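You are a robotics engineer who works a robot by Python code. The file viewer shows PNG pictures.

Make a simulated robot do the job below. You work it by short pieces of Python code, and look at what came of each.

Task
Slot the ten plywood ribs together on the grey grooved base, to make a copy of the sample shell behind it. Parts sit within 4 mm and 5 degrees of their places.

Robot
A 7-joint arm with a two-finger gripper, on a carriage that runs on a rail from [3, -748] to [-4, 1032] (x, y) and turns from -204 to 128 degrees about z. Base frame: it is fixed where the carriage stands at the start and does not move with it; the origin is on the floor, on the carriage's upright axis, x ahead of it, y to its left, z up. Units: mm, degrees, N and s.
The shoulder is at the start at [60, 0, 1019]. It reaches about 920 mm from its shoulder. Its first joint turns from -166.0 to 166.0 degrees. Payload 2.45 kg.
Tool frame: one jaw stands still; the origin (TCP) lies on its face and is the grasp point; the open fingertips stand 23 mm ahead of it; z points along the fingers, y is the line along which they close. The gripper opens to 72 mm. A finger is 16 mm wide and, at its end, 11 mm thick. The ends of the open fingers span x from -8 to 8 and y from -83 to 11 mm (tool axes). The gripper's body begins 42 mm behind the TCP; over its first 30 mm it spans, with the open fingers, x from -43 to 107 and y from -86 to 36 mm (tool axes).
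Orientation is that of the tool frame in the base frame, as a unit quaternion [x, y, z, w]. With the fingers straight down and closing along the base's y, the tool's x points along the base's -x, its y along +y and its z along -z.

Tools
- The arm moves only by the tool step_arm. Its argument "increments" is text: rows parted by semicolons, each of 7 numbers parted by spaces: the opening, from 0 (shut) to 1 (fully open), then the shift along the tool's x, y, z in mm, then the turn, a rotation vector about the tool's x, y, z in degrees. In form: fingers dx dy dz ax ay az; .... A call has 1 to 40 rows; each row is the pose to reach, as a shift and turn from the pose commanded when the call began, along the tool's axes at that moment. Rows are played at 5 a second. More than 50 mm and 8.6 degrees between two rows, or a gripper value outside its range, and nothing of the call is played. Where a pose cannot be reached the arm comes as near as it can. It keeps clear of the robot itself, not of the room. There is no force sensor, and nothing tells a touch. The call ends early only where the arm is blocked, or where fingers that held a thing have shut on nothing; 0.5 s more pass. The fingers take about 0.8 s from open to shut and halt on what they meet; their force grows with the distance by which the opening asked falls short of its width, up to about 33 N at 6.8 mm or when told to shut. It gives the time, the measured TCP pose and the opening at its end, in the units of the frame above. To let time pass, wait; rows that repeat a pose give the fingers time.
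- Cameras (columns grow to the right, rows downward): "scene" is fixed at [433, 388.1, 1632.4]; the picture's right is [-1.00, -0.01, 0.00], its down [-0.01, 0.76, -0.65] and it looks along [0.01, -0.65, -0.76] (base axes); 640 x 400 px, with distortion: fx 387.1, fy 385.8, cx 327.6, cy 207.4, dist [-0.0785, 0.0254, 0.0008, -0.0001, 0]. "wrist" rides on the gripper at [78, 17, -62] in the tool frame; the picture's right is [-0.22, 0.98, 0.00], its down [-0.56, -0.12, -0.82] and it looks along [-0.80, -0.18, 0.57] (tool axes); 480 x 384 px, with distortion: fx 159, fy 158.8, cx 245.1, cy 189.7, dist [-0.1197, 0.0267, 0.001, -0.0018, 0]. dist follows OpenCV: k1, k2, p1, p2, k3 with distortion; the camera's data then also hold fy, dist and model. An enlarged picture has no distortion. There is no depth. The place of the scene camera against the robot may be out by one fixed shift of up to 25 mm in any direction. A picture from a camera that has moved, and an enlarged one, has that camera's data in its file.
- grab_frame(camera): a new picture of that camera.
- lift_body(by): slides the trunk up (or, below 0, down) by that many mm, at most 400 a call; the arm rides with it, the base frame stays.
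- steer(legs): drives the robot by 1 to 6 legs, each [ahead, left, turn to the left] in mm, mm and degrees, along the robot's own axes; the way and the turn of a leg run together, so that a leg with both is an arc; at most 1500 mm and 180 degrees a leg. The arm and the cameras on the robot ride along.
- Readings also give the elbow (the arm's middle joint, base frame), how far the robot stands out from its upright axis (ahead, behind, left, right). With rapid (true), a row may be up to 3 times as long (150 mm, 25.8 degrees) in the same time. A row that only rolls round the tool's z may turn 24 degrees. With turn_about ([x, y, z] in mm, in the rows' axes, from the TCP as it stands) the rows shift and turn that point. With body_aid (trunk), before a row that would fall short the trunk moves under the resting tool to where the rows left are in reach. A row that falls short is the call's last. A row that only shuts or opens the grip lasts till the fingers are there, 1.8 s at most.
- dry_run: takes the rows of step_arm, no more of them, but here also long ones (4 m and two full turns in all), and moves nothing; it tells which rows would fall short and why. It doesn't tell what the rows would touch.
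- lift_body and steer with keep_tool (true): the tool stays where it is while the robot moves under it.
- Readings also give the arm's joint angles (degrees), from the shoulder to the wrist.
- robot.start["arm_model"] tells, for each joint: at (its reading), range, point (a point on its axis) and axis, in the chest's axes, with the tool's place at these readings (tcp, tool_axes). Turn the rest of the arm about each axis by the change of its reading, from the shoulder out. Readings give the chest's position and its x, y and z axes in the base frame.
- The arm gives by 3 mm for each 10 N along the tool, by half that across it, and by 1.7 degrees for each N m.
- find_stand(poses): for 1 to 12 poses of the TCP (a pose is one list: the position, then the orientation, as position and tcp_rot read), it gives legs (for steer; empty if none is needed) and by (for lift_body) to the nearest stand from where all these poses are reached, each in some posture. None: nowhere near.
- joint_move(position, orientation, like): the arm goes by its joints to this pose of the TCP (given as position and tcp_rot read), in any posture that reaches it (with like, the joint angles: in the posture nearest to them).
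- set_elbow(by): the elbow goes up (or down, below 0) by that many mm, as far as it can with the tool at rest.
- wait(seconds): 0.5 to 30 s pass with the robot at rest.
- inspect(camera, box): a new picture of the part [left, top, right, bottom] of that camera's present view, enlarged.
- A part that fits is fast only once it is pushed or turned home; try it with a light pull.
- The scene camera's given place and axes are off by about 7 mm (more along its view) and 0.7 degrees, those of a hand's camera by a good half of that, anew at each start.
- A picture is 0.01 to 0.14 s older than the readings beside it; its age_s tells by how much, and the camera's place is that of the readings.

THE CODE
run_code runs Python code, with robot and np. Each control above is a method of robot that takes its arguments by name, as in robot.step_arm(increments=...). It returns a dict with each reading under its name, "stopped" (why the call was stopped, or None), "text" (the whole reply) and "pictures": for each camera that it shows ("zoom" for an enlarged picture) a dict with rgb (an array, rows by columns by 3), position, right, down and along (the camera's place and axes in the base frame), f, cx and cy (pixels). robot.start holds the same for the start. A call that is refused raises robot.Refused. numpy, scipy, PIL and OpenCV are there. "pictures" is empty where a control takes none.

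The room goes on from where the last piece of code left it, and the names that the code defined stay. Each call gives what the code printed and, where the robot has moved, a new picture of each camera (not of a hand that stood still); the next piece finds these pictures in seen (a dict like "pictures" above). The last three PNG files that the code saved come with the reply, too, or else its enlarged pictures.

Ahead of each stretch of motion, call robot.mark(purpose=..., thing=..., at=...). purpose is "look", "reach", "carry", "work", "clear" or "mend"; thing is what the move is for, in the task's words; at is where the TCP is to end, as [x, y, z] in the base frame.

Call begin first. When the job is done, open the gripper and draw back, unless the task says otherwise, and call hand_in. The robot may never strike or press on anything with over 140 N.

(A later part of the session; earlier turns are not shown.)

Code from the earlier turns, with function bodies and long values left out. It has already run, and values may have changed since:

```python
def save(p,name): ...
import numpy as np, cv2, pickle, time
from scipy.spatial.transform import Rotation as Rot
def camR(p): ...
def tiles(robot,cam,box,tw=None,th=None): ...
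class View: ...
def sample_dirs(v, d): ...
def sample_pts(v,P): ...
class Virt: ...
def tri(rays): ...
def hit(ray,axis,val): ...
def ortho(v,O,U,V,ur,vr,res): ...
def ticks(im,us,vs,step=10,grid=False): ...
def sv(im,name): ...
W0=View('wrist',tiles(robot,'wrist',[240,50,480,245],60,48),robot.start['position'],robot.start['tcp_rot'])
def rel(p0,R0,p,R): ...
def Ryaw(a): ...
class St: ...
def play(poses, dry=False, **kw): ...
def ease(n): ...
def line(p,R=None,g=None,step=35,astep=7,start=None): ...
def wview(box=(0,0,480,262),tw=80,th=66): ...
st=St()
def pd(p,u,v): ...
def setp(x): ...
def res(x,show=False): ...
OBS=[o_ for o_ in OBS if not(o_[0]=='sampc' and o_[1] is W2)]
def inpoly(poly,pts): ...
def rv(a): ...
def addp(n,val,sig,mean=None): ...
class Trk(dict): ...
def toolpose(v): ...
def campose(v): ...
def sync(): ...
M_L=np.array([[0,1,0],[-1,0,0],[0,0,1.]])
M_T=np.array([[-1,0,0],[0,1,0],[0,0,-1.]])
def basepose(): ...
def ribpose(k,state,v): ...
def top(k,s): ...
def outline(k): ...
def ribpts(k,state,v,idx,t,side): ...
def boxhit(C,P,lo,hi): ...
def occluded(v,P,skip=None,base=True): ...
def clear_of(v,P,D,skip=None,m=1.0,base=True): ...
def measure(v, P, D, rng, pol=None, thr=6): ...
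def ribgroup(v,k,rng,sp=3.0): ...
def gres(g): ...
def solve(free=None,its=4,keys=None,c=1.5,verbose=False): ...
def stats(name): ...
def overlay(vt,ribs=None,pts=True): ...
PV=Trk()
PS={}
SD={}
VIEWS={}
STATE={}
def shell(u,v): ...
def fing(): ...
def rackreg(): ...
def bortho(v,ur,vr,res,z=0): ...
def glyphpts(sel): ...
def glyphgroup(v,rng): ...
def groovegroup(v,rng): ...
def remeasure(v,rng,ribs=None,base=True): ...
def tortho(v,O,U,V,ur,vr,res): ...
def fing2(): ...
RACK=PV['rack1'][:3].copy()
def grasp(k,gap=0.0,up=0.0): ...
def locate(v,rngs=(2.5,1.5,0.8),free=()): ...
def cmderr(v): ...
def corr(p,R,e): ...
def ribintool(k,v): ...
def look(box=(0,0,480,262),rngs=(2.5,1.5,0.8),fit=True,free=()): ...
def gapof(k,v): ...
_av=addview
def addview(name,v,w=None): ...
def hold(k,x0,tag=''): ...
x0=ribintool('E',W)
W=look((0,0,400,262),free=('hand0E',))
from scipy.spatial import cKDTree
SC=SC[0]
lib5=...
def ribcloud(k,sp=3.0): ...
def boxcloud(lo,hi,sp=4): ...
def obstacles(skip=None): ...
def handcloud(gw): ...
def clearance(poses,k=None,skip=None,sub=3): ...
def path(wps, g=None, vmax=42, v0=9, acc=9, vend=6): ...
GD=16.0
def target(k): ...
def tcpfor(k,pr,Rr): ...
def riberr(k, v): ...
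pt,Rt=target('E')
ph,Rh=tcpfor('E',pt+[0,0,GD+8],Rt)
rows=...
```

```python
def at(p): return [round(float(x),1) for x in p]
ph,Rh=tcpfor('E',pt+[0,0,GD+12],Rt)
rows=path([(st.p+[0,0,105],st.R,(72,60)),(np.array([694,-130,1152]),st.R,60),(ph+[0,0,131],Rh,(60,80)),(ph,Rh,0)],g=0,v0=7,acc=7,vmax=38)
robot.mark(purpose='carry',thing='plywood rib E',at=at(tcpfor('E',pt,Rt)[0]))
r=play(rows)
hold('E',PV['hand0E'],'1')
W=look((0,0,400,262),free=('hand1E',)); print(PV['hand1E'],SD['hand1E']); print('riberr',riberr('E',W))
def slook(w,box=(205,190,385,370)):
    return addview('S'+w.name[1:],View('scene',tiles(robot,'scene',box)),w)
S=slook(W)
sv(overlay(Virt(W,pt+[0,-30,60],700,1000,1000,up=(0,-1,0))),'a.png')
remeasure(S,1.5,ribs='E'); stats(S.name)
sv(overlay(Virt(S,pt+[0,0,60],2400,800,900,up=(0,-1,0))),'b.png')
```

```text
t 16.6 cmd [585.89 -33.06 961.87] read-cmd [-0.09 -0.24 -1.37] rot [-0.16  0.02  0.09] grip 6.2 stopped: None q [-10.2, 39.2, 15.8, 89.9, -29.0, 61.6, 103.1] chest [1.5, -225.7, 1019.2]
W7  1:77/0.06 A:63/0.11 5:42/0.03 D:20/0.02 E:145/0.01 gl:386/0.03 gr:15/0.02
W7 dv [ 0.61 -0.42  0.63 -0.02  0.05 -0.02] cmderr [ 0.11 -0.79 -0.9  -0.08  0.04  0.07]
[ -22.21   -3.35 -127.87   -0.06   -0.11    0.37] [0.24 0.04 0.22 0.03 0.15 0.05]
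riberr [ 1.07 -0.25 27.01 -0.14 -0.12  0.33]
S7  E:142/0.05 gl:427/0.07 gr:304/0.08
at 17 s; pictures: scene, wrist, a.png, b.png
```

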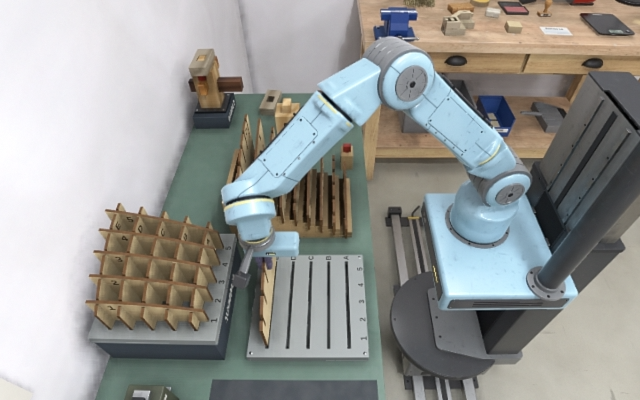

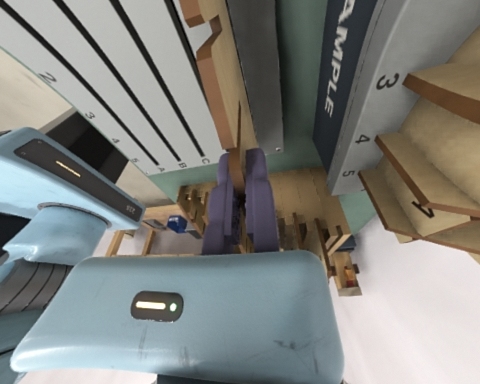

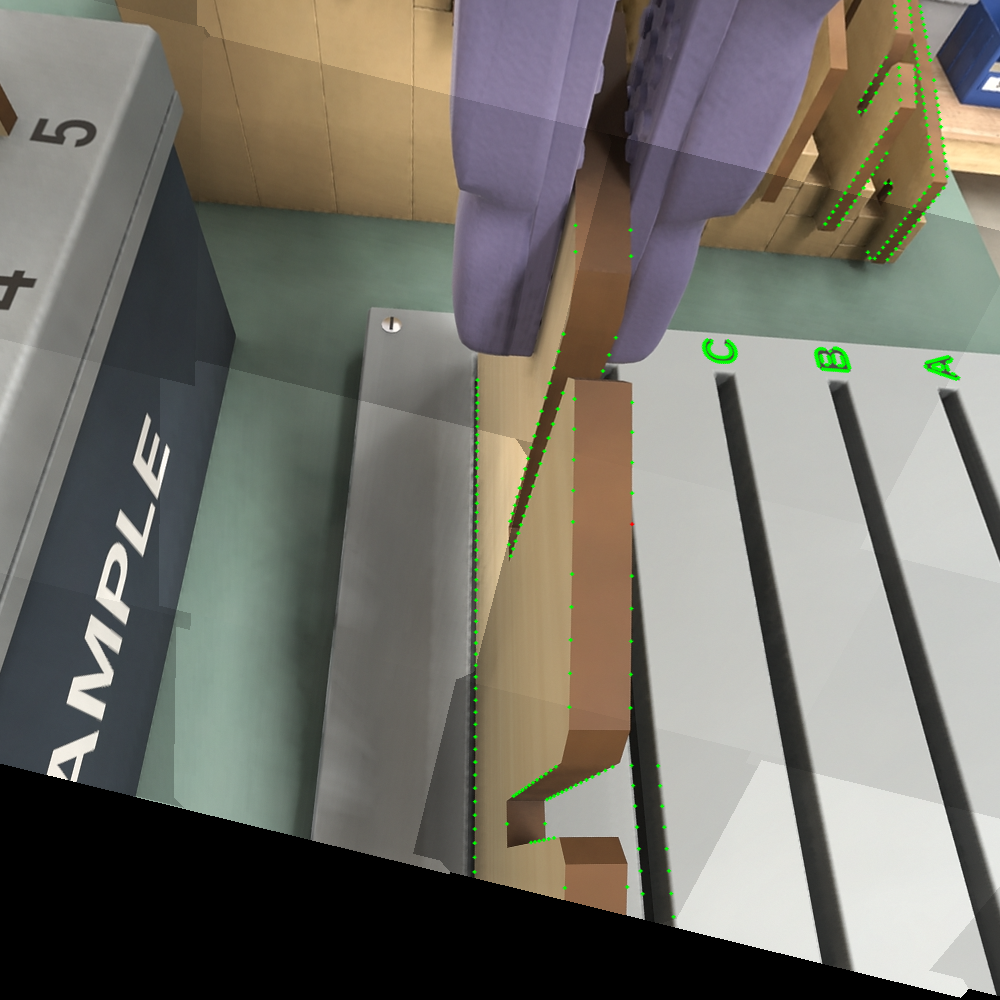

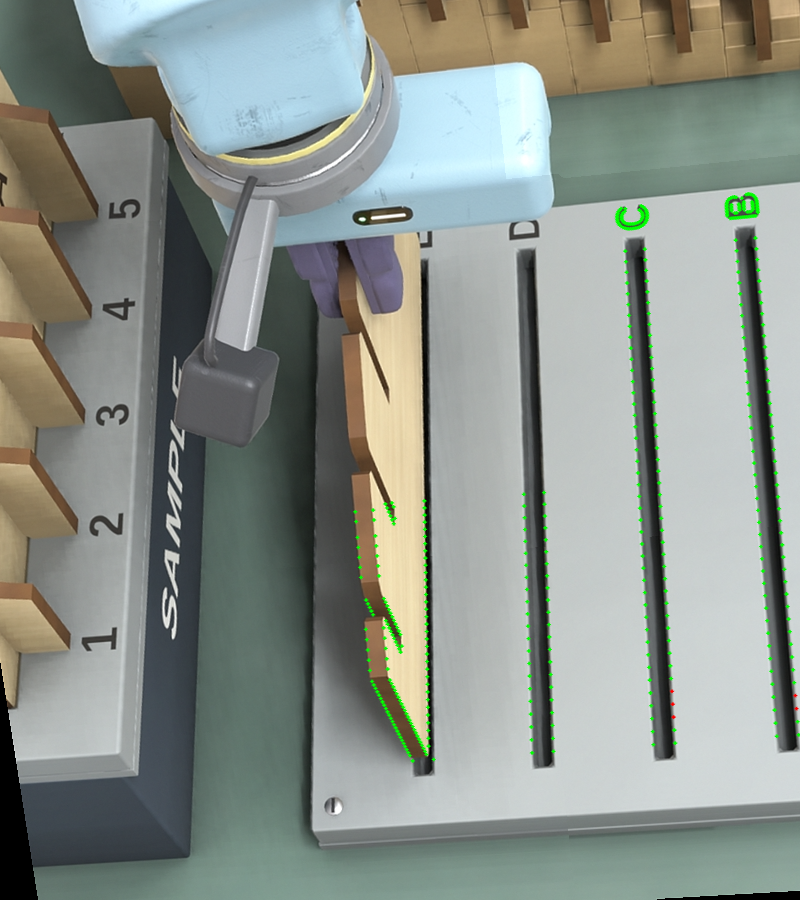

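```python
remeasure(S,0.7,ribs='E')
t=time.time(); solve(); print(time.time()-t)
for n in VIEWS: stats(n)
for n in ['sc','he','dim','base','hand1E','glz','topE','gwW7']: print(n,PV[n],SD[n])
for v in VIEWS.values():
    if v.cam=='wrist' and v is not W0: print(v.name,cmderr(v),PV['v'+v.name])
print('riberr',riberr('E',W))
B,RB=basepose()
a=Virt(W,B+[0,-108,0],3500,500,500,up=(0,0,1)).im; b=Virt(W,B+[44,40,0],3000,500,500,up=(0,-1,0)).im
c=ticks(*bortho(W,(110,70),(-20,20),0.08),2,True); d=ticks(*bortho(W,(64,24),(10,50),0.08),2,True)
sv(np.vstack([np.hstack([a,b]),np.hstack([c,d])]),'a.png')
sv(Virt(S,pt+[0,108,27],9000,600,600,up=(0,0,1)).im,'b.png')
```

```text
1.7312815189361572
W0  1:177/0.03 A:207/0.03 2:118/0.03 3:135/0.03 B:168/0.05 4:125/0.04 C:153/0.05 5:124/0.04 D:120/0.05 E:55/0.06 gl:580/0.03
S0  1:114/0.08 A:109/0.32 2:77/0.05 3:287/0.07 B:275/0.05 4:306/0.04 C:306/0.05 5:317/0.05 D:335/0.03 E:347/0.03 gl:580/0.04 gr:430/0.09
W1  1:174/0.04 A:198/0.06 2:119/0.05 3:136/0.05 B:169/0.04 4:124/0.03 C:153/0.05 5:123/0.04 D:118/0.06 E:55/0.16 gl:580/0.05
W2  1:115/0.04 A:193/0.03 2:186/0.03 3:234/0.05 B:245/0.03 4:178/0.03 C:248/0.04 5:153/0.03 D:227/0.03 E:193/0.03
W3  1:24/0.03 A:91/0.03 2:80/0.03 3:109/0.02 B:88/0.02 4:110/0.02 C:150/0.02 5:80/0.02 D:214/0.02 E:110/0.02
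S3 
W4  1:6/0.03 A:62/0.02 2:22/0.02 3:88/0.02 B:66/0.02 4:110/0.02 C:113/0.02 5:81/0.01 D:134/0.02 E:115/0.01
W5  1:6/0.02 A:62/0.02 2:23/0.01 3:88/0.02 B:67/0.02 4:107/0.02 C:112/0.01 5:79/0.01 D:154/0.02 E:106/0.01
W6  1:6/0.04 A:63/0.03 2:23/0.02 3:88/0.02 B:62/0.01 4:109/0.02 C:121/0.02 5:94/0.01 D:115/0.02 E:97/0.01
W7  1:77/0.04 A:63/0.04 5:42/0.03 D:20/0.03 E:145/0.01 gl:386/0.02 gr:15/0.05
S7  E:143/0.03 gl:427/0.04 gr:304/0.07
sc [10.51 14.47  6.44 -0.12 -0.44 -0.11] [1.03 0.72 0.76 0.05 0.04 0.06]
he [-5.25 -2.98  7.43 -0.3   0.52 -0.09] [0.3  0.25 0.4  0.03 0.03 0.07]
dim [ 43.99 220.05   6.04   6.6 ] [0.01 0.06 0.01 0.01]
base [494.33 -10.86 822.07   0.01   0.03   0.25] [0.51 0.36 0.49 0.02 0.03 0.07]
hand1E [ -22.36   -3.28 -128.21   -0.07   -0.12    0.35] [0.34 0.24 0.55 0.04 0.12 0.08]
glz [0.18] [0.14]
topE [128.85  35.74 -14.14  -0.08] [0.39 0.18 0.15 0.27]
gwW7 [3.68] [0.14]
W1 [ 0.06  0.33 -0.4  -0.06  0.06 -0.05] [-0.34 -0.05 -0.69 -0.1   0.   -0.08]
W2 [-0.14  0.48  0.49 -0.16 -0.08 -0.  ] [-0.24  0.22 -0.4   0.02 -0.02  0.08]
W3 [-2.17 -0.47 -1.49 -0.    0.04 -0.01] [-0.4  -0.24  0.15  0.02 -0.07  0.04]
W4 [-0.2   0.03 -0.56 -0.04  0.12 -0.08] [-0.09  0.34  1.63  0.03 -0.01 -0.02]
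W5 [ 0.26 -0.89 -1.34 -0.02  0.13 -0.09] [ 0.45  0.25 -0.33  0.   -0.06 -0.06]
W6 [-0.42 -0.83 -1.5  -0.03  0.15 -0.12] [-0.04  0.45 -0.59 -0.   -0.03 -0.02]
W7 [-0.12 -0.95 -1.05 -0.07  0.07  0.08] [ 0.39 -0.58  0.48 -0.01  0.08 -0.01]
riberr [ 1.15 -0.24 26.61 -0.17 -0.11  0.33]
at 17 s; pictures: a.png, b.png
```

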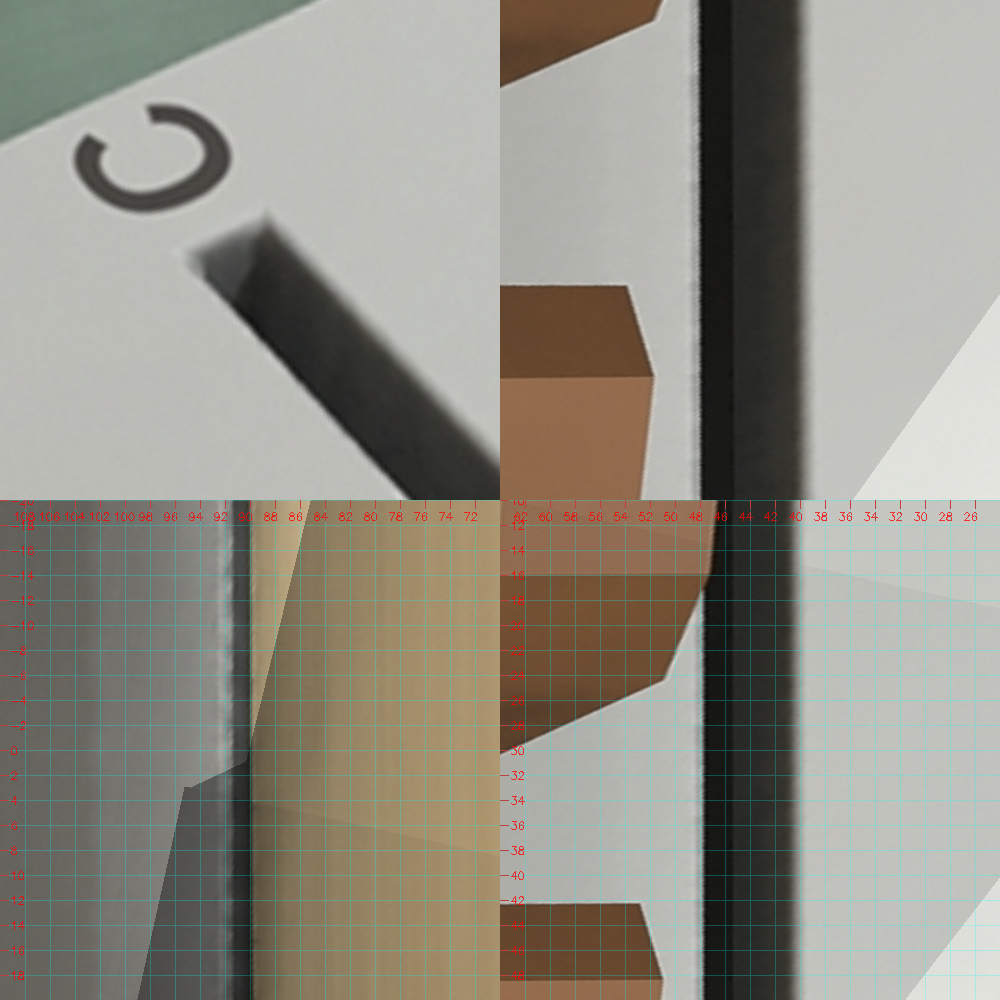

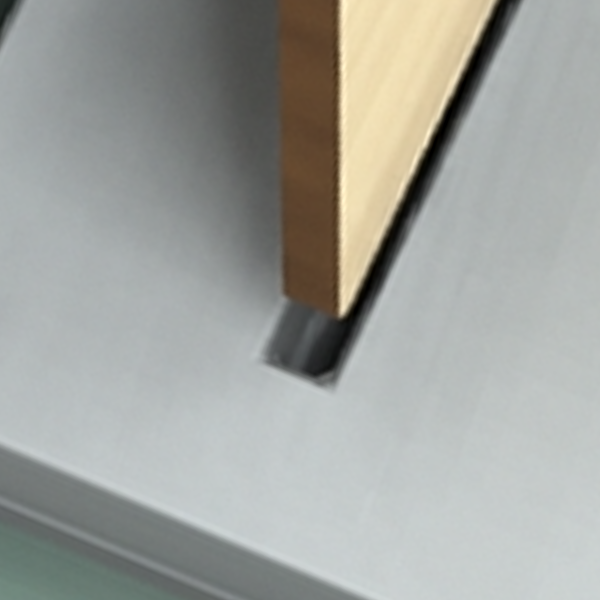

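```python
def aim(k,v,h,off=(0,0),rot=(0,0,0)):
    pt,Rt=target(k); return corr(*tcpfor(k,pt+Rt@[off[0],off[1],h],Rt@rv(rot)),cmderr(v))
HN=[2]
def hlook(k,scene=False,rngs=(2,1.2,0.7)):
    hold(k,PV[STATE[k]+k].copy(),str(HN[0])); HN[0]+=1; nm=STATE[k]+k
    W=look((0,0,480,200),free=(nm,),rngs=rngs)
    if scene:
        S=slook(W)
        for rng in (1.2,0.7):
            remeasure(S,rng,ribs=[kk for kk in STATE if not STATE[kk].startswith('rack')]); solve(free=lambda n:n in (nm,'v'+W.name,'gw'+S.name),keys=lambda kk:kk[0] in (W.name,S.name))
        stats(S.name); W.S=S
    print('inhand',PV[nm]); print('RIBERR',riberr(k,W)); return W
p,R=aim('E',W,GD+2)
r=play(line(p,R,step=5))
W=hlook('E')
sv(ticks(*bortho(W,(100,80),(-110,50),0.16),4,False),'a.png')
```

```text
t 17.3 cmd [585.61 -32.19 953.23] read-cmd [ 2.29 -1.21 -1.83] rot [-0.2   0.27 -0.15] grip 6.2 stopped: None q [-10.4, 39.8, 15.4, 90.3, -28.7, 60.4, 104.1] chest [1.7, -225.7, 1019.2]
W8  1:35/0.03 A:20/0.07 E:143/0.01 gl:383/0.02 gr:22/0.09
W8 dv [-0.6  -0.61  0.91 -0.02 -0.02  0.05] cmderr [ 0.6  -2.1   0.07 -0.19  0.2  -0.09]
inhand [ -22.32   -3.34 -128.19   -0.09   -0.14    0.34]
RIBERR [ 1.46  0.43 19.1  -0.16 -0.14 -0.18]
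at 17 s; pictures: scene, wrist, a.png
```

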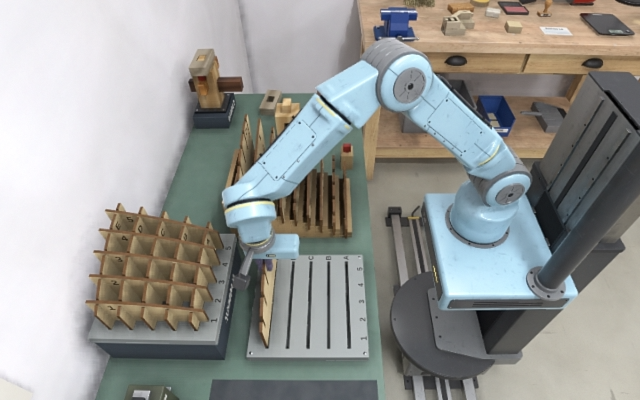

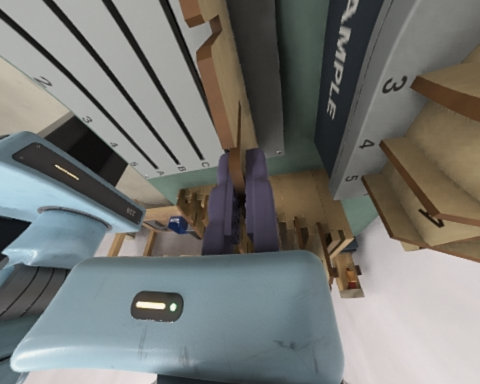

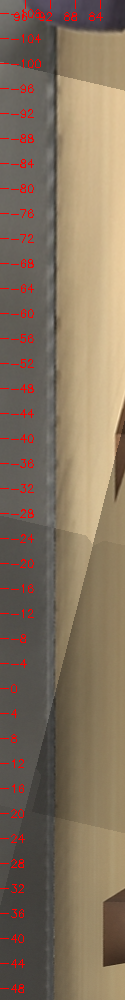

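```python
AM=robot.start['arm_model']
def fk(q):
    R=np.eye(3); t=np.zeros(3); ax=[];pt=[]
    for i in range(7):
        a=np.array(AM['axis'][i]); a=a/np.linalg.norm(a); p=np.array(AM['point'][i]); ax.append(R@a); pt.append(R@p+t)
        Ri=rv(a*(q[i]-AM['at'][i])); t=t+R@(p-Ri@p); R=R@Ri
    tcp=R@np.array(AM['tcp'])+t
    J=np.array([np.r_[np.cross(a,tcp-p)*np.pi/180,a] for a,p in zip(ax,pt)]).T
    return tcp,R@np.array(AM['tool_axes']).T,J
vs_l=[VIEWS['W%d'%i] for i in range(2,9)]; qp=None
for v,l in zip(vs_l,st.log):
    q=np.array(l[5]); tcp,R_,J=fk(q); e=cmderr(v); dq=np.linalg.pinv(J)@e; nul=np.linalg.svd(J)[2][-1]; nul*=np.sign(nul[2])
    Tp,TR=toolpose(v)
    print(v.name,'e',e,'dq',dq,'null',nul); print('    move',None if qp is None else q-qp,' fk-true',tcp+l[6]-Tp,np.degrees(Rot.from_matrix(R_@TR.T).as_rotvec())); qp=q
print(J)
```

```text
W2 e [-0.14  0.48  0.49 -0.16 -0.08 -0.  ] dq [-0.04 -0.12  0.03  0.05 -0.04 -0.09  0.14] null [ 0.69  0.01  0.72  0.   -0.03  0.    0.03]
    move None  fk-true [1.28 0.29 0.28] [-0.02 -0.01  0.02]
W3 e [-2.17 -0.47 -1.49 -0.    0.04 -0.01] dq [ 0.22 -0.44  0.13  1.17  0.36 -0.9   0.46] null [ 0.29  0.04  0.73  0.   -0.56  0.05  0.24]
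    move [-28.2  44.9  -6.8 -54.9 -13.3  14.1  64.3]  fk-true [ 1.62  1.66 -0.25] [0.03 0.01 0.09]
W4 e [-0.2   0.03 -0.56 -0.04  0.12 -0.08] dq [-0.04  0.04 -0.05  0.02 -0.05  0.07  0.06] null [ 0.31  0.05  0.72  0.   -0.56  0.06  0.27]
    move [ 0.5  0.7  0.5  6.   3.2 -8.7  4.5]  fk-true [ 1.17  1.82 -1.17] [ 0.08 -0.01  0.16]
W5 e [ 0.26 -0.89 -1.34 -0.02  0.13 -0.09] dq [ 0.01  0.19 -0.07 -0.14 -0.06  0.1  -0.04] null [ 0.31  0.06  0.71  0.   -0.56  0.07  0.26]
    move [ 1.2 -0.4  2.2  1.1 -1.5 -0.5  1. ]  fk-true [0.1  1.32 0.13] [-0.04 -0.01  0.22]
W6 e [-0.42 -0.83 -1.5  -0.03  0.15 -0.12] dq [ 0.05  0.07 -0.05  0.12  0.   -0.06  0.08] null [ 0.31  0.06  0.71  0.   -0.56  0.07  0.26]
    move [0.  0.  0.  0.  0.1 0.  0.1]  fk-true [0.8  1.46 0.28] [ 0.06 -0.04  0.12]
W7 e [-0.12 -0.95 -1.05 -0.07  0.07  0.08] dq [ 0.07  0.06 -0.02  0.09 -0.03 -0.07 -0.09] null [ 0.4   0.07  0.64  0.   -0.53  0.08  0.37]
    move [-25.6  -7.9   2.   33.4   8.9 -31.   44.7]  fk-true [0.72 3.15 0.98] [ 0.05 -0.09  0.22]
W8 e [ 0.6  -2.1   0.07 -0.19  0.2  -0.09] dq [ 0.11  0.06 -0.1  -0.16 -0.13  0.42 -0.25] null [ 0.4   0.07  0.63  0.   -0.54  0.08  0.38]
    move [-0.2  0.6 -0.4  0.4  0.3 -1.2  1. ]  fk-true [0.69 2.85 0.38] [ 0.   -0.03  0.1 ]
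[[ 3.39 -1.12 -2.74 -6.02 -1.25 -2.66 -0.  ]
 [-9.17 -0.21  7.76 -1.59  2.15 -0.66 -0.  ]
 [ 0.   -9.63  1.08 -4.74  0.    0.    0.  ]
 [ 0.   -0.18  0.63 -0.37  0.68 -0.21 -0.  ]
 [ 0.    0.98  0.12  0.91  0.39  0.84  0.  ]
 [-1.    0.    0.77  0.17 -0.62 -0.5  -1.  ]]
at 17 s; pictures: none, as the robot has not moved
```

```python
r=robot.wait(seconds=1.0); st.last=r; print(r['clock'],np.array(r['position'])-st.p,r['joint angles'])
W=hlook('E')
sv(np.zeros((8,8,3),np.uint8),'a.png')
```

```text
18.3 [ 2.09 -1.11 -1.53] [-10.4, 39.8, 15.4, 90.3, -28.8, 60.4, 104.1]
W9  1:34/0.03 A:21/0.09 E:144/0.01 gl:383/0.02 gr:22/0.06
W9 dv [-0.55 -0.52  0.36 -0.03 -0.02 -0.  ] cmderr [ 0.51 -1.92 -0.18 -0.19  0.19 -0.07]
inhand [ -22.33   -3.34 -128.2    -0.09   -0.14    0.36]
RIBERR [ 1.27  0.36 18.84 -0.14 -0.14 -0.14]
at 18 s; pictures: scene, wrist, a.png
```

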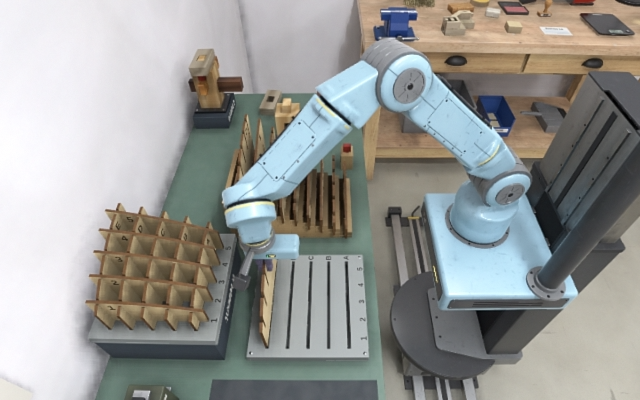

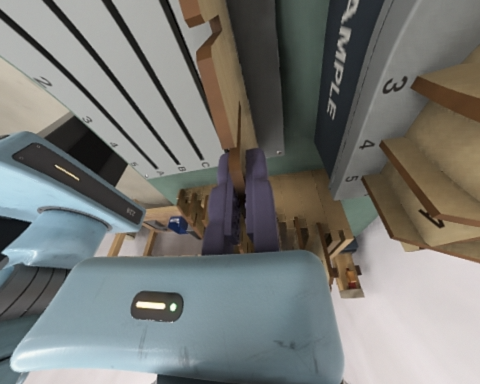

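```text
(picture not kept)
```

```python
p,R=aim('E',W,GD+1.2); print(p-st.p)
r=play(line(p,R,step=5))
W=hlook('E')
sv(np.zeros((8,8,3),np.uint8),'a.png')
```

```text
[-0.63  0.97 -1.69]
t 18.8 cmd [584.99 -31.22 951.54] read-cmd [ 2.81  0.22 -0.84] rot [-0.33  0.41 -0.29] grip 6.2 stopped: None q [-10.7, 40.1, 15.4, 90.2, -28.7, 60.2, 104.4] chest [1.6, -225.6, 1019.2]
W10  1:31/0.03 A:22/0.07 E:97/0.01 gl:379/0.02 gr:25/0.08
W10 dv [-0.73 -0.66  0.07 -0.02 -0.01  0.06] cmderr [ 1.19 -1.07 -0.68 -0.32  0.35 -0.24]
inhand [ -22.4    -3.25 -128.26   -0.04   -0.09    0.37]
RIBERR [-0.63  0.49 16.59 -0.11 -0.09 -0.16]
at 19 s; pictures: scene, wrist, a.png
```

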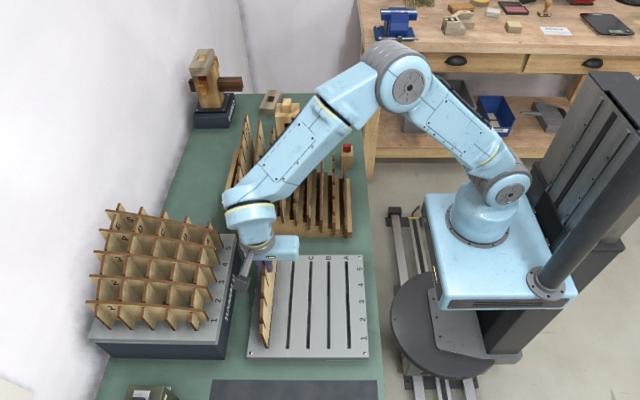

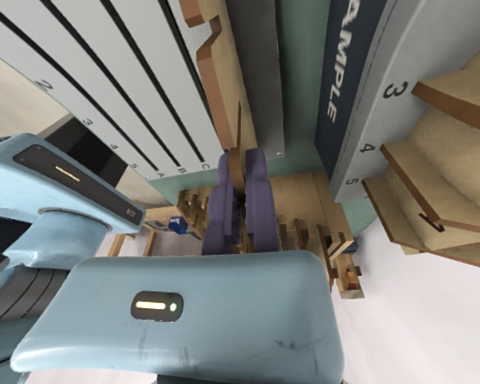

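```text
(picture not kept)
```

```python
def analyse(a,b,q):
    J=fk(q)[2]; Ji=np.linalg.pinv(J)
    dc=np.r_[b.cp-a.cp,np.degrees((b.cR*a.cR.inv()).as_rotvec())]; da=dc+cmderr(b)-cmderr(a)
    print(a.name,b.name,'cmd',dc,'act',da,'\n   qcmd',Ji@dc,'\n   qact',Ji@da)
V=VIEWS
analyse(V['W3'],V['W4'],st.log[2][5]); analyse(V['W4'],V['W5'],st.log[3][5]); analyse(V['W7'],V['W8'],st.log[-2][5]); analyse(V['W8'],V['W9'],st.log[-2][5]); analyse(V['W9'],V['W10'],st.log[-1][5])
print(r['text'])
```

```text
W3 W4 cmd [ -0.17   0.55 -41.34   0.02  -0.03   0.06] act [  1.81   1.06 -40.41  -0.02   0.04  -0.01] 
   qcmd [ 0.67  0.87  0.76  5.73  2.6  -8.43  4.3 ] 
   qact [ 0.45  1.26  0.63  4.75  2.28 -7.6   4.  ]
W4 W5 cmd [-2.54  0.    0.    0.    0.    0.  ] act [-2.08 -0.92 -0.78  0.01  0.02 -0.01] 
   qcmd [ 0.18 -0.49  0.1   1.    0.25 -0.64  0.32] 
   qact [ 0.23 -0.34  0.08  0.84  0.24 -0.6   0.23]
W7 W8 cmd [-0.28  0.87 -8.64  0.11 -0.17 -0.33] act [ 0.45 -0.28 -7.52 -0.01 -0.04 -0.5 ] 
   qcmd [-0.16  0.59 -0.16  0.59  0.29 -1.64  1.1 ] 
   qact [-0.11  0.59 -0.24  0.33  0.2  -1.16  0.94]
W8 W9 cmd [0. 0. 0. 0. 0. 0.] act [-0.09  0.18 -0.25  0.   -0.01  0.02] 
   qcmd [0. 0. 0. 0. 0. 0. 0.] 
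   qact [-0.02  0.01  0.    0.03  0.   -0.06  0.03]
W9 W10 cmd [-0.63  0.97 -1.69  0.14 -0.14  0.14] act [ 0.06  1.82 -2.19  0.    0.02 -0.04] 
   qcmd [-0.03  0.04  0.07  0.29  0.12 -0.59  0.21] 
   qact [-0.21  0.26 -0.04 -0.08  0.01 -0.2   0.3 ]
clock: 18.8
position: [587.8, -31.0, 950.7]
tcp_rot: [0.709, 0.705, -0.001, -0.001]
gripper_width: 6.2
joint angles: [-10.7, 40.1, 15.4, 90.2, -28.7, 60.2, 104.4]
elbow: [342.4, -162.2, 1305.9]
joints allow a turn about the tool's z of: [180.0, -300.0]
trunk travel left (down, up): [-502.0, 88.0]
robot x, y, heading: [0.4, -229.6, -0.4]
stands out: [643.0, 228.0, 1470.0, 732.0]
chest position: [1.6, -225.6, 1019.2]
chest axes: [[1.0, -0.0031, -0.0001], [0.0031, 1.0, -0.0001], [0.0001, 0.0001, 1.0]]
at 19 s; pictures: none, as the robot has not moved
```

```python
Wp=W
r=play([(0,st.p+[-0.5,0,0],st.R)])
W=hlook('E'); analyse(Wp,W,st.log[-1][5])
sv(np.zeros((8,8,3),np.uint8),'a.png')
```

```text
t 19.2 cmd [584.49 -31.22 951.54] read-cmd [ 0.51 -0.88 -1.94] rot [-0.33  0.41 -0.29] grip 6.2 stopped: None q [-10.7, 40.0, 15.4, 90.5, -28.7, 60.0, 104.5] chest [1.5, -225.7, 1019.2]
W11  1:31/0.03 A:22/0.06 E:97/0.01 gl:376/0.02 gr:23/0.08
W11 dv [ 0.2  -0.04  0.5  -0.02 -0.03  0.02] cmderr [ 0.94 -1.01 -1.24 -0.32  0.36 -0.24]
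inhand [ -22.41   -3.24 -128.29   -0.03   -0.09    0.38]
RIBERR [-0.71 -0.27 16.   -0.11 -0.09 -0.15]
W10 W11 cmd [-0.5  0.   0.   0.   0.   0. ] act [-0.76  0.07 -0.57  0.    0.    0.  ] 
   qcmd [-0.   -0.06  0.01  0.12  0.02 -0.07  0.05] 
   qact [-0.02 -0.04  0.    0.19  0.04 -0.18  0.11]
at 19 s; pictures: scene, wrist, a.png
```

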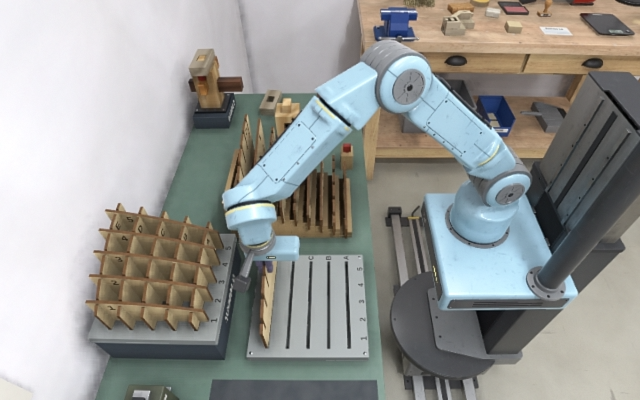

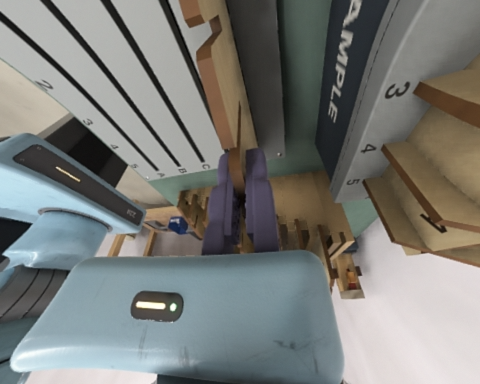

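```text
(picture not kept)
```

```python
Wp=W
r=play([(0,st.p+[0.2,0,-1.5],st.R),(0,st.p+[0.25,-0.3,-3],st.R)])
W=hlook('E'); analyse(Wp,W,st.log[-1][5])
sv(ticks(*bortho(W,(100,80),(-110,50),0.16),4,False),'a.png')
```

```text
t 20.0 cmd [584.74 -31.52 948.54] read-cmd [ 0.06  0.52 -0.94] rot [-0.01 -0.08 -0.12] grip 6.2 stopped: None q [-10.5, 40.0, 15.4, 91.3, -28.1, 58.3, 104.9] chest [1.6, -225.9, 1019.2]
W12  1:28/0.04 A:18/0.09 E:98/0.01 gl:376/0.02 gr:25/0.02
W12 dv [-0.15 -0.52  0.19 -0.06  0.05 -0.02] cmderr [-0.21 -0.97 -1.36  0.06 -0.04 -0.15]
inhand [ -22.41   -3.07 -128.26    0.06   -0.09    0.45]
RIBERR [-1.28 -0.14 13.05  0.38  0.29  0.01]
W11 W12 cmd [ 0.25 -0.3  -3.    0.    0.    0.  ] act [-0.9  -0.27 -3.11  0.38 -0.4   0.09] 
   qcmd [ 0.01  0.25 -0.05  0.11  0.04 -0.43  0.17] 
   qact [ 0.21 -0.03  0.14  0.77  0.38 -1.47  0.42]
at 20 s; pictures: scene, wrist, a.png
```

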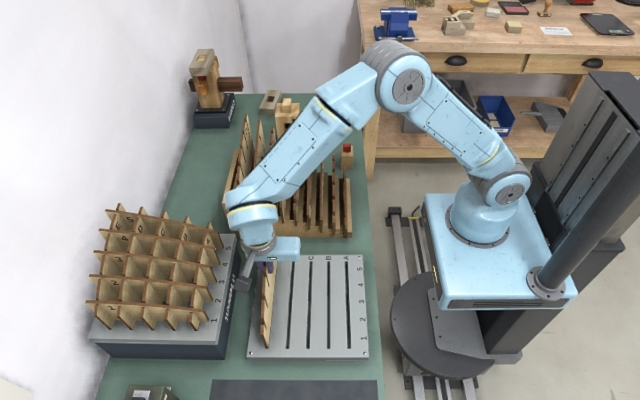

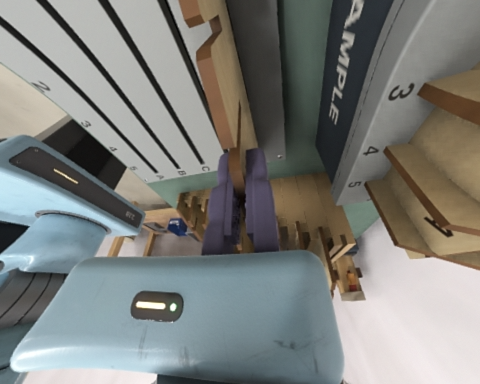

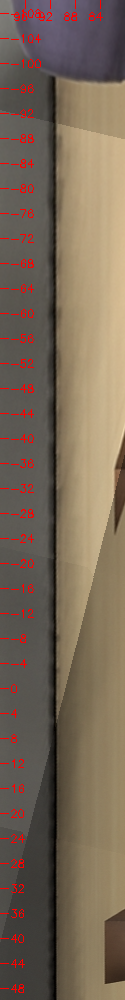

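```python
E0=np.array([0.3,-1.1,-0.9,-0.07,0.07,0.0])
def aim0(k,h,off=(0,0),rot=(0,0,0),e=None):
    pt,Rt=target(k); return corr(*tcpfor(k,pt+Rt@[off[0],off[1],h],Rt@rv(rot)),E0 if e is None else e)
p1,R1=aim0('E',11,off=(0.3,0)); p2,R2=aim0('E',-1.0,off=(0.2,0)); print(p1-st.p,np.degrees((R1*st.R.inv()).as_rotvec()))
Wp=W
r=play([(0,p1,R1)]+line(p2,R1,step=5,start=(0,p1,R1)))
W=hlook('E',scene=True); analyse(Wp,W,st.log[-1][5])
sv(Virt(W.S,pt+[0,40,40],3000,700,800,up=(0,-1,0)).im,'a.png')
```

```text
[ 0.49 -0.81 -2.41] [-0.16  0.27 -0.16]
t 21.3 cmd [585.22 -32.22 934.13] read-cmd [ 2.48 -5.78  3.77] rot [ 0.47 -0.02 -0.12] grip 6.2 stopped: None q [-10.1, 41.0, 15.2, 91.1, -27.9, 57.9, 104.5] chest [0.5, -226.8, 1018.1]
W13  1:25/0.05 A:13/0.08 E:101/0.01 gl:386/0.02 gr:28/0.08
W13 dv [-0.6   0.38  0.45  0.1   0.    0.05] cmderr [ 0.97 -5.87  4.44  0.51  0.06 -0.08]
S13  E:111/0.03 gl:426/0.04 gr:298/0.07
inhand [ -27.7    -3.78 -126.61   -0.22    2.79    0.69]
RIBERR [-1.56  0.08  6.29 -0.25  3.47  0.14]
W12 W13 cmd [  0.48  -0.7  -14.41  -0.16   0.27  -0.16] act [ 1.68 -5.68 -8.62  0.3   0.38 -0.11] 
   qcmd [-0.15  1.3  -0.31  0.34  0.08 -1.57  0.85] 
   qact [ 0.81  0.78  0.11  0.27  0.39 -0.95 -0.35]
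at 21 s; pictures: scene, wrist, a.png
```

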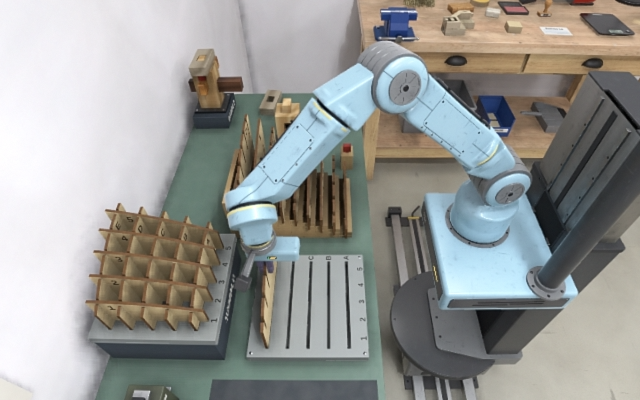

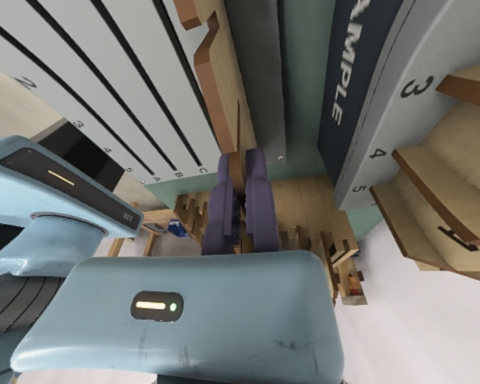

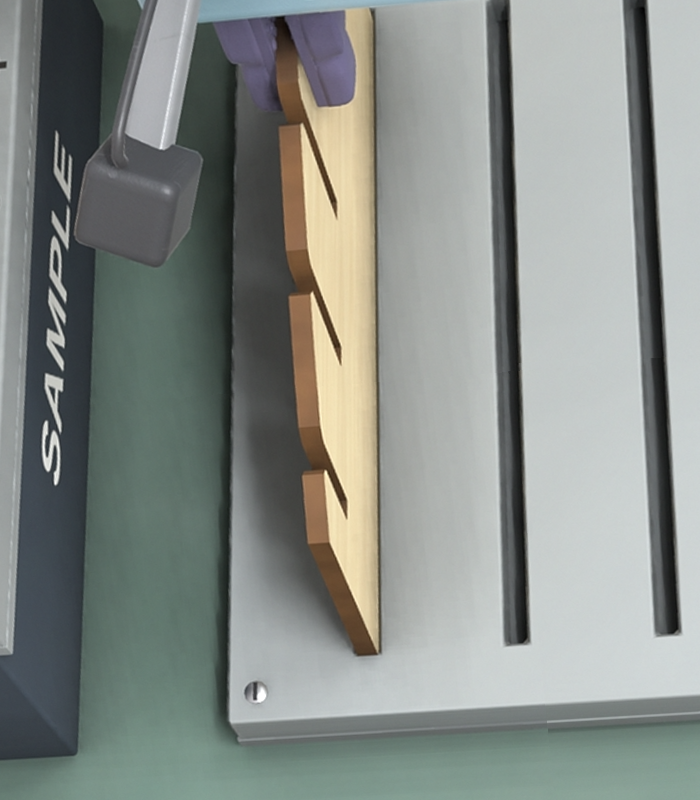

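```python
p1,R1=aim0('E',8.3,off=(0.5,0),rot=(0,2.5,0)); print(p1-st.p,np.degrees((R1*st.R.inv()).as_rotvec()))
robot.mark(purpose='mend',thing='plywood rib E',at=at(p1))
Wp=W
r=play(line(p1,R1,step=4))
W=hlook('E',scene=True,rngs=(3,2,1.2,0.7)); analyse(Wp,W,st.log[-1][5])
sv(np.hstack([Virt(w.S,pt+[0,108,20],9000,500,500,up=(0,0,1)).im for w in (Wp,W)]),'a.png')
```

```text
[-0.   -4.78  7.84] [-0.38 -0.26 -0.25]
t 22.6 cmd [585.22 -37.   941.97] read-cmd [ 1.88  0.2  -1.67] rot [0.04 0.24 0.2 ] grip 6.2 stopped: None q [-10.6, 40.6, 14.7, 91.1, -28.3, 58.5, 104.6] chest [0.1, -226.1, 1017.4]
W14  1:29/0.04 A:18/0.09 E:102/0.01 gl:386/0.02 gr:26/0.09
W14 dv [-1.05  0.34  0.44 -0.02 -0.02 -0.01] cmderr [ 0.7   0.05 -1.02  0.03  0.25  0.12]
S14  E:106/0.02 gl:422/0.04 gr:298/0.07
inhand [ -28.18   -3.37 -126.47   -0.05    3.05    0.6 ]
RIBERR [-1.31  0.37  8.38 -0.01  2.87  0.02]
W13 W14 cmd [-0.   -4.78  7.84 -0.38 -0.26 -0.25] act [-0.29  1.19  2.39 -0.87 -0.07 -0.03] 
   qcmd [ 0.22 -0.9  -0.21  0.13 -0.29  0.76 -0.3 ] 
   qact [-0.75 -0.15 -0.52 -0.32 -0.74  0.86  0.38]
at 23 s; pictures: scene, wrist, a.png
```

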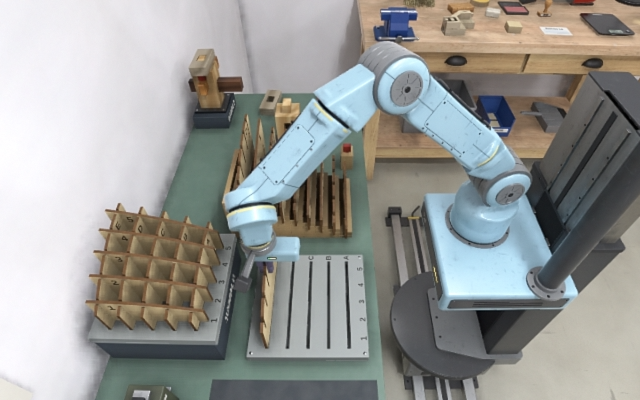

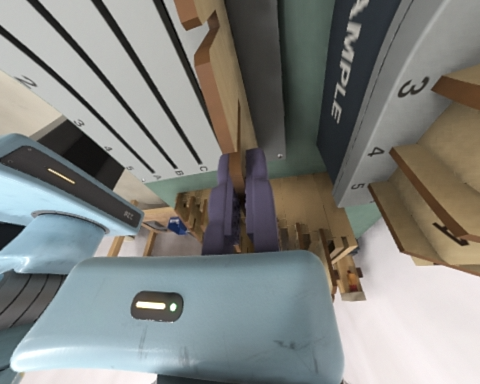

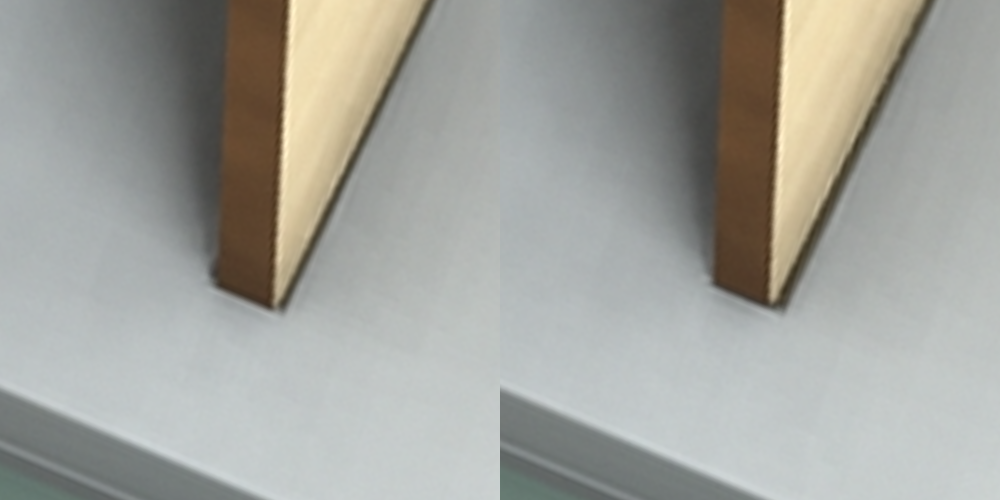

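```python
E0=np.array([0.4,-0.7,-0.9,-0.03,0.1,0.0])
p1,R1=aim0('E',12.5,off=(0.3,0),rot=(0,0,0)); print(p1-st.p,np.degrees((R1*st.R.inv()).as_rotvec()))
Wp=W
r=play(line(p1,R1,step=3))
W=hlook('E',scene=True,rngs=(3,2,1.2,0.7)); analyse(Wp,W,st.log[-1][5])
sv(np.hstack([Virt(w.S,pt+[0,108,20],9000,400,400,up=(0,0,1)).im for w in (Wp,W)]),'a.png')
```

```text
[-0.12  5.48  5.24] [-2.81  0.13  0.09]
t 23.7 cmd [585.1  -31.52 947.21] read-cmd [ 1.2   1.42 -1.21] rot [-0.23  0.12  0.02] grip 6.2 stopped: None q [-13.3, 40.6, 12.9, 89.7, -30.8, 61.4, 105.7] chest [0.0, -226.3, 1017.4]
W15  1:37/0.05 A:24/0.08 E:101/0.01 gl:386/0.03 gr:21/0.04
W15 dv [ 0.83 -0.34 -0.94  0.2  -0.04  0.12] cmderr [ 0.77 -0.13 -1.93  0.    0.11  0.12]
S15  E:96/0.03 gl:427/0.04 gr:294/0.07
inhand [ -28.17   -3.47 -126.39   -0.11    3.05    0.52]
RIBERR [-0.27  0.25 11.58 -0.08  0.04  0.02]
W14 W15 cmd [-0.12  5.48  5.24 -2.81  0.13  0.09] act [-0.01  5.23  4.33 -2.82 -0.01  0.08] 
   qcmd [-2.42  0.15 -1.52 -1.6  -2.48  3.31  0.69] 
   qact [-2.44  0.17 -1.58 -1.46 -2.48  2.98  0.89]
at 24 s; pictures: scene, wrist, a.png
```

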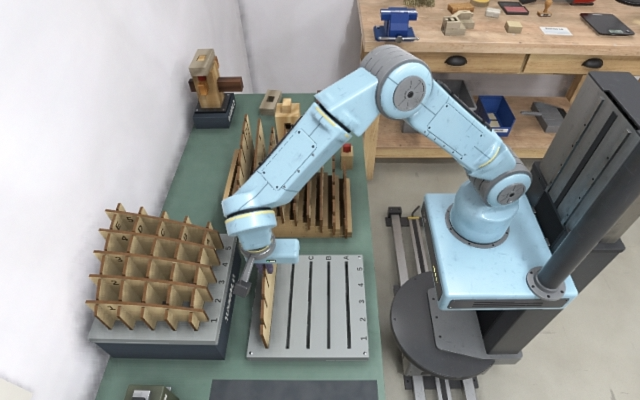

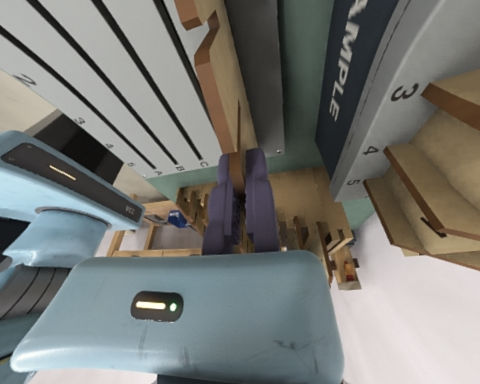

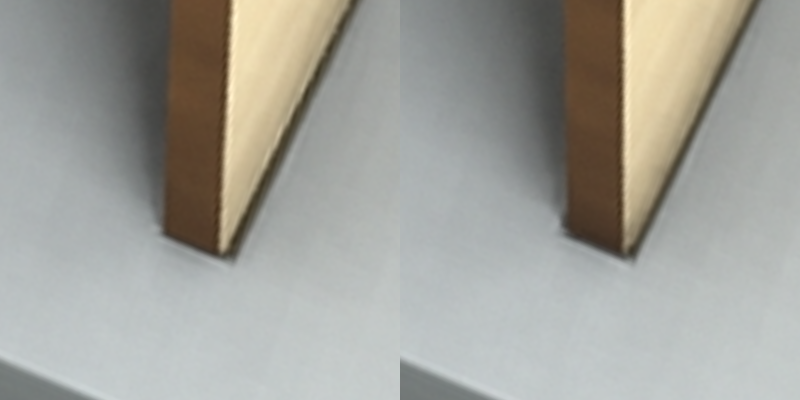

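```python
p2=st.p+[-0.2,-0.2,-12.2]
robot.mark(purpose='carry',thing='plywood rib E',at=at(p2))
Wp=W
r=play(line(p2,step=5))
W=hlook('E',scene=True); analyse(Wp,W,st.log[-1][5])
sv(Virt(W.S,pt+[0,40,40],2500,500,600,up=(0,-1,0)).im,'a.png')
```

```text
t 24.8 cmd [584.9  -31.72 935.01] read-cmd [ 1.7  -0.78 -1.41] rot [0.02 0.21 0.18] grip 6.2 stopped: None q [-13.3, 41.6, 12.7, 90.3, -30.4, 59.5, 106.4] chest [0.0, -226.3, 1017.4]
W16  1:29/0.06 A:18/0.10 E:101/0.01 gl:386/0.03 gr:33/0.06
W16 dv [-0.4   0.57  0.35  0.06 -0.03 -0.05] cmderr [ 1.   -0.09 -0.72  0.06  0.1   0.09]
S16  E:89/0.03 gl:418/0.04 gr:292/0.07
inhand [ -28.2    -3.51 -126.46   -0.12    3.06    0.55]
RIBERR [-0.27  0.28  0.54 -0.07  0.11  0.02]
W15 W16 cmd [ -0.2  -0.2 -12.2   0.    0.    0. ] act [  0.01  -0.13 -10.99   0.05  -0.01  -0.03] 
   qcmd [-0.08  0.96 -0.16  0.58  0.17 -1.81  0.92] 
   qact [-0.04  0.88 -0.13  0.5   0.19 -1.66  0.83]
at 25 s; pictures: scene, wrist, a.png
```

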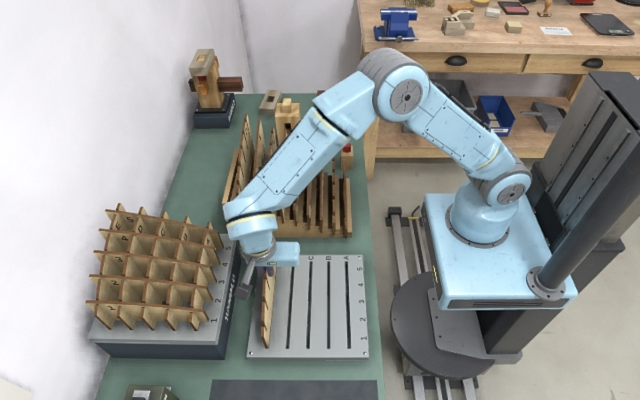

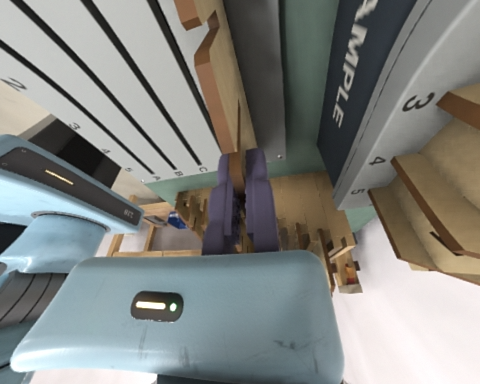

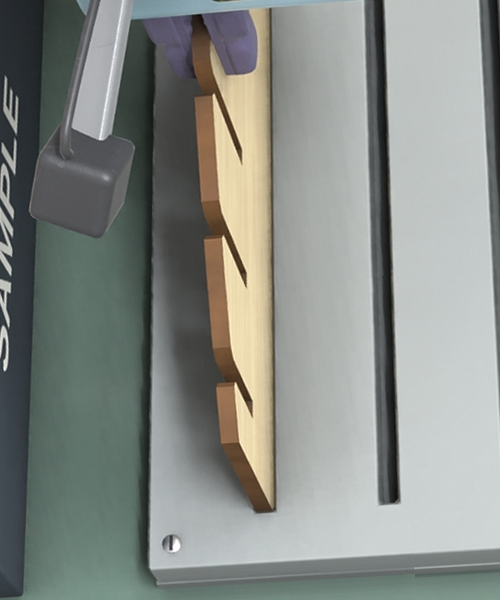

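```python
robot.mark(purpose='work',thing='plywood rib E',at=at(st.p+[0,0,-3]))
Wp=W
r=play(line(st.p+[0,0,-3],step=3))
W=hlook('E',scene=True); analyse(Wp,W,st.log[-1][5])
sv(np.zeros((8,8,3),np.uint8),'a.png')
```

```text
t 25.1 cmd [584.9  -31.72 932.01] read-cmd [ 1.6  -0.48  1.39] rot [-0.07  0.12  0.02] grip 6.2 stopped: None q [-13.4, 41.6, 12.6, 90.3, -30.4, 59.4, 106.6] chest [-0.3, -226.1, 1017.5]
W17  1:29/0.05 A:18/0.09 E:101/0.01 gl:386/0.03 gr:33/0.07
W17 dv [-0.29  0.48 -0.19  0.06  0.01  0.01] cmderr [ 0.87  0.12  1.58 -0.04  0.05  0.08]
S17  E:89/0.03 gl:418/0.04 gr:292/0.07
inhand [ -28.16   -3.47 -126.46   -0.11    3.05    0.53]
RIBERR [-0.25  0.28 -0.2  -0.01 -0.   -0.  ]
W16 W17 cmd [ 0.  0. -3.  0.  0.  0.] act [-0.13  0.22 -0.7  -0.1  -0.05 -0.  ] 
   qcmd [-0.02  0.24 -0.04  0.13  0.04 -0.43  0.22] 
   qact [-0.11  0.04 -0.08  0.05 -0.07 -0.11  0.16]
at 25 s; pictures: scene, wrist, a.png
```

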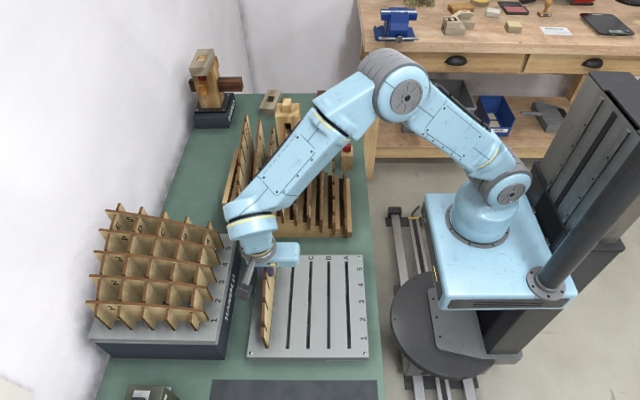

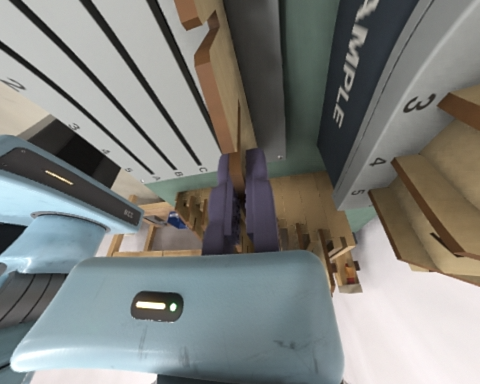

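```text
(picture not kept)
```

```python
def setdown(k,v):
    p,R=ribpose(k,v.state[k],v); B,RB=basepose()
    if k in 'ABCDE': x=np.r_[(p-B)@RB-[('ABCDE'.index(k)-2)*44,0,0],np.degrees(Rot.from_matrix(RB.T@R@M_L.T).as_rotvec())]
    else: x=np.r_[(p-B)@RB-[0,(3-int(k))*44,0],np.degrees(Rot.from_matrix(RB.T@R).as_rotvec())]
    STATE[k]='set%d'%HN[0]; HN[0]+=1; addp(STATE[k]+k,x,[1,1,1,1,1,1])
GO=0.23
def toNext(k,up=60,zmid=None,e=np.array([0.3,-0.5,-1.0,0,0,0])):
    away=st.R.apply([0,3.5,0]); pg,Rg=corr(*grasp(k,1.2),e); ph,_=corr(*grasp(k,4.5,26),e)
    top_=ph+[0,0,50]; a=st.p+away+[0,0,4]; b=st.p+away+[0,0,up]
    w=[(a,st.R,3),(b,st.R,(up-36,40))]
    if zmid is not None: w+=[(np.r_[(b[:2]*0.55+top_[:2]*0.45),zmid],Rot.from_rotvec((Rg*st.R.inv()).as_rotvec()*0.5)*st.R,70)]
    w+=[(top_,Rg,(50,28)),(ph,Rg,6),(pg,Rg,0)]
    return [(GO,st.p,st.R)]+path(w,g=GO,v0=5,acc=9,vend=5,vmax=42)
setdown('E',W); print(PV[STATE['E']+'E'])
rows=toNext('D',up=90,zmid=1085); print(len(rows)); clearance(rows);
```

```text
[  0.28   0.25 -16.2   -0.     0.01  -0.  ]
17
fingers [1, 0, 2, 3, 16, 44, 60, 60, 60, 60, 56, 49, 38, 11, 3, 2, 1]
body    [26, 27, 34, 50, 60, 60, 60, 60, 60, 60, 60, 60, 60, 60, 47, 33, 28]
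at 25 s; pictures: none, as the robot has not moved
```

```python
def goNext(prev,k,rows,nclear=5):
    robot.mark(purpose='clear',thing='plywood rib '+prev,at=at(rows[0][1]))
    play(rows[:1])
    robot.mark(purpose='reach',thing='plywood rib '+k,at=at(rows[-1][1]))
    play(rows[1:])
    W=look((0,0,480,200)); print('rib in tool',ribintool(k,W),'gap',gapof(k,W)); return W
W=goNext('E','D',rows)
sv(overlay(Virt(W,toolpose(W)[0]+[-3,10,-30],400,600,500,up=(0,-1,0))),'a.png')
```

```text
t 25.7 cmd [584.9  -31.72 932.01] read-cmd [ 0.9  -1.38 -2.61] rot [-0.07  0.12  0.02] grip 16.6 stopped: None q [-13.4, 41.8, 12.5, 90.6, -30.4, 59.0, 106.7] chest [-0.1, -226.3, 1017.4]
t 29.3 cmd [ 665.78 -331.7  1032.94] read-cmd [ 1.62  0.1  -1.54] rot [-0.16 -0.    0.25] grip 16.6 stopped: None q [16.0, 42.3, 11.9, 69.6, -32.1, 81.6, 62.2] chest [0.0, -226.2, 1017.5]
W18  1:7/0.05 A:67/0.03 2:25/0.01 3:82/0.02 B:62/0.02 4:92/0.02 C:108/0.01 5:66/0.01 D:102/0.01
W18 dv [-0.14 -0.3   0.28  0.03 -0.02 -0.06] cmderr [ 0.68 -0.77 -1.52 -0.16  0.    0.1 ]
rib in tool [ -22.6    -4.55 -119.76   -0.01    0.15   -0.1 ] gap 1.5825716431025252
at 29 s; pictures: scene, wrist, a.png
```

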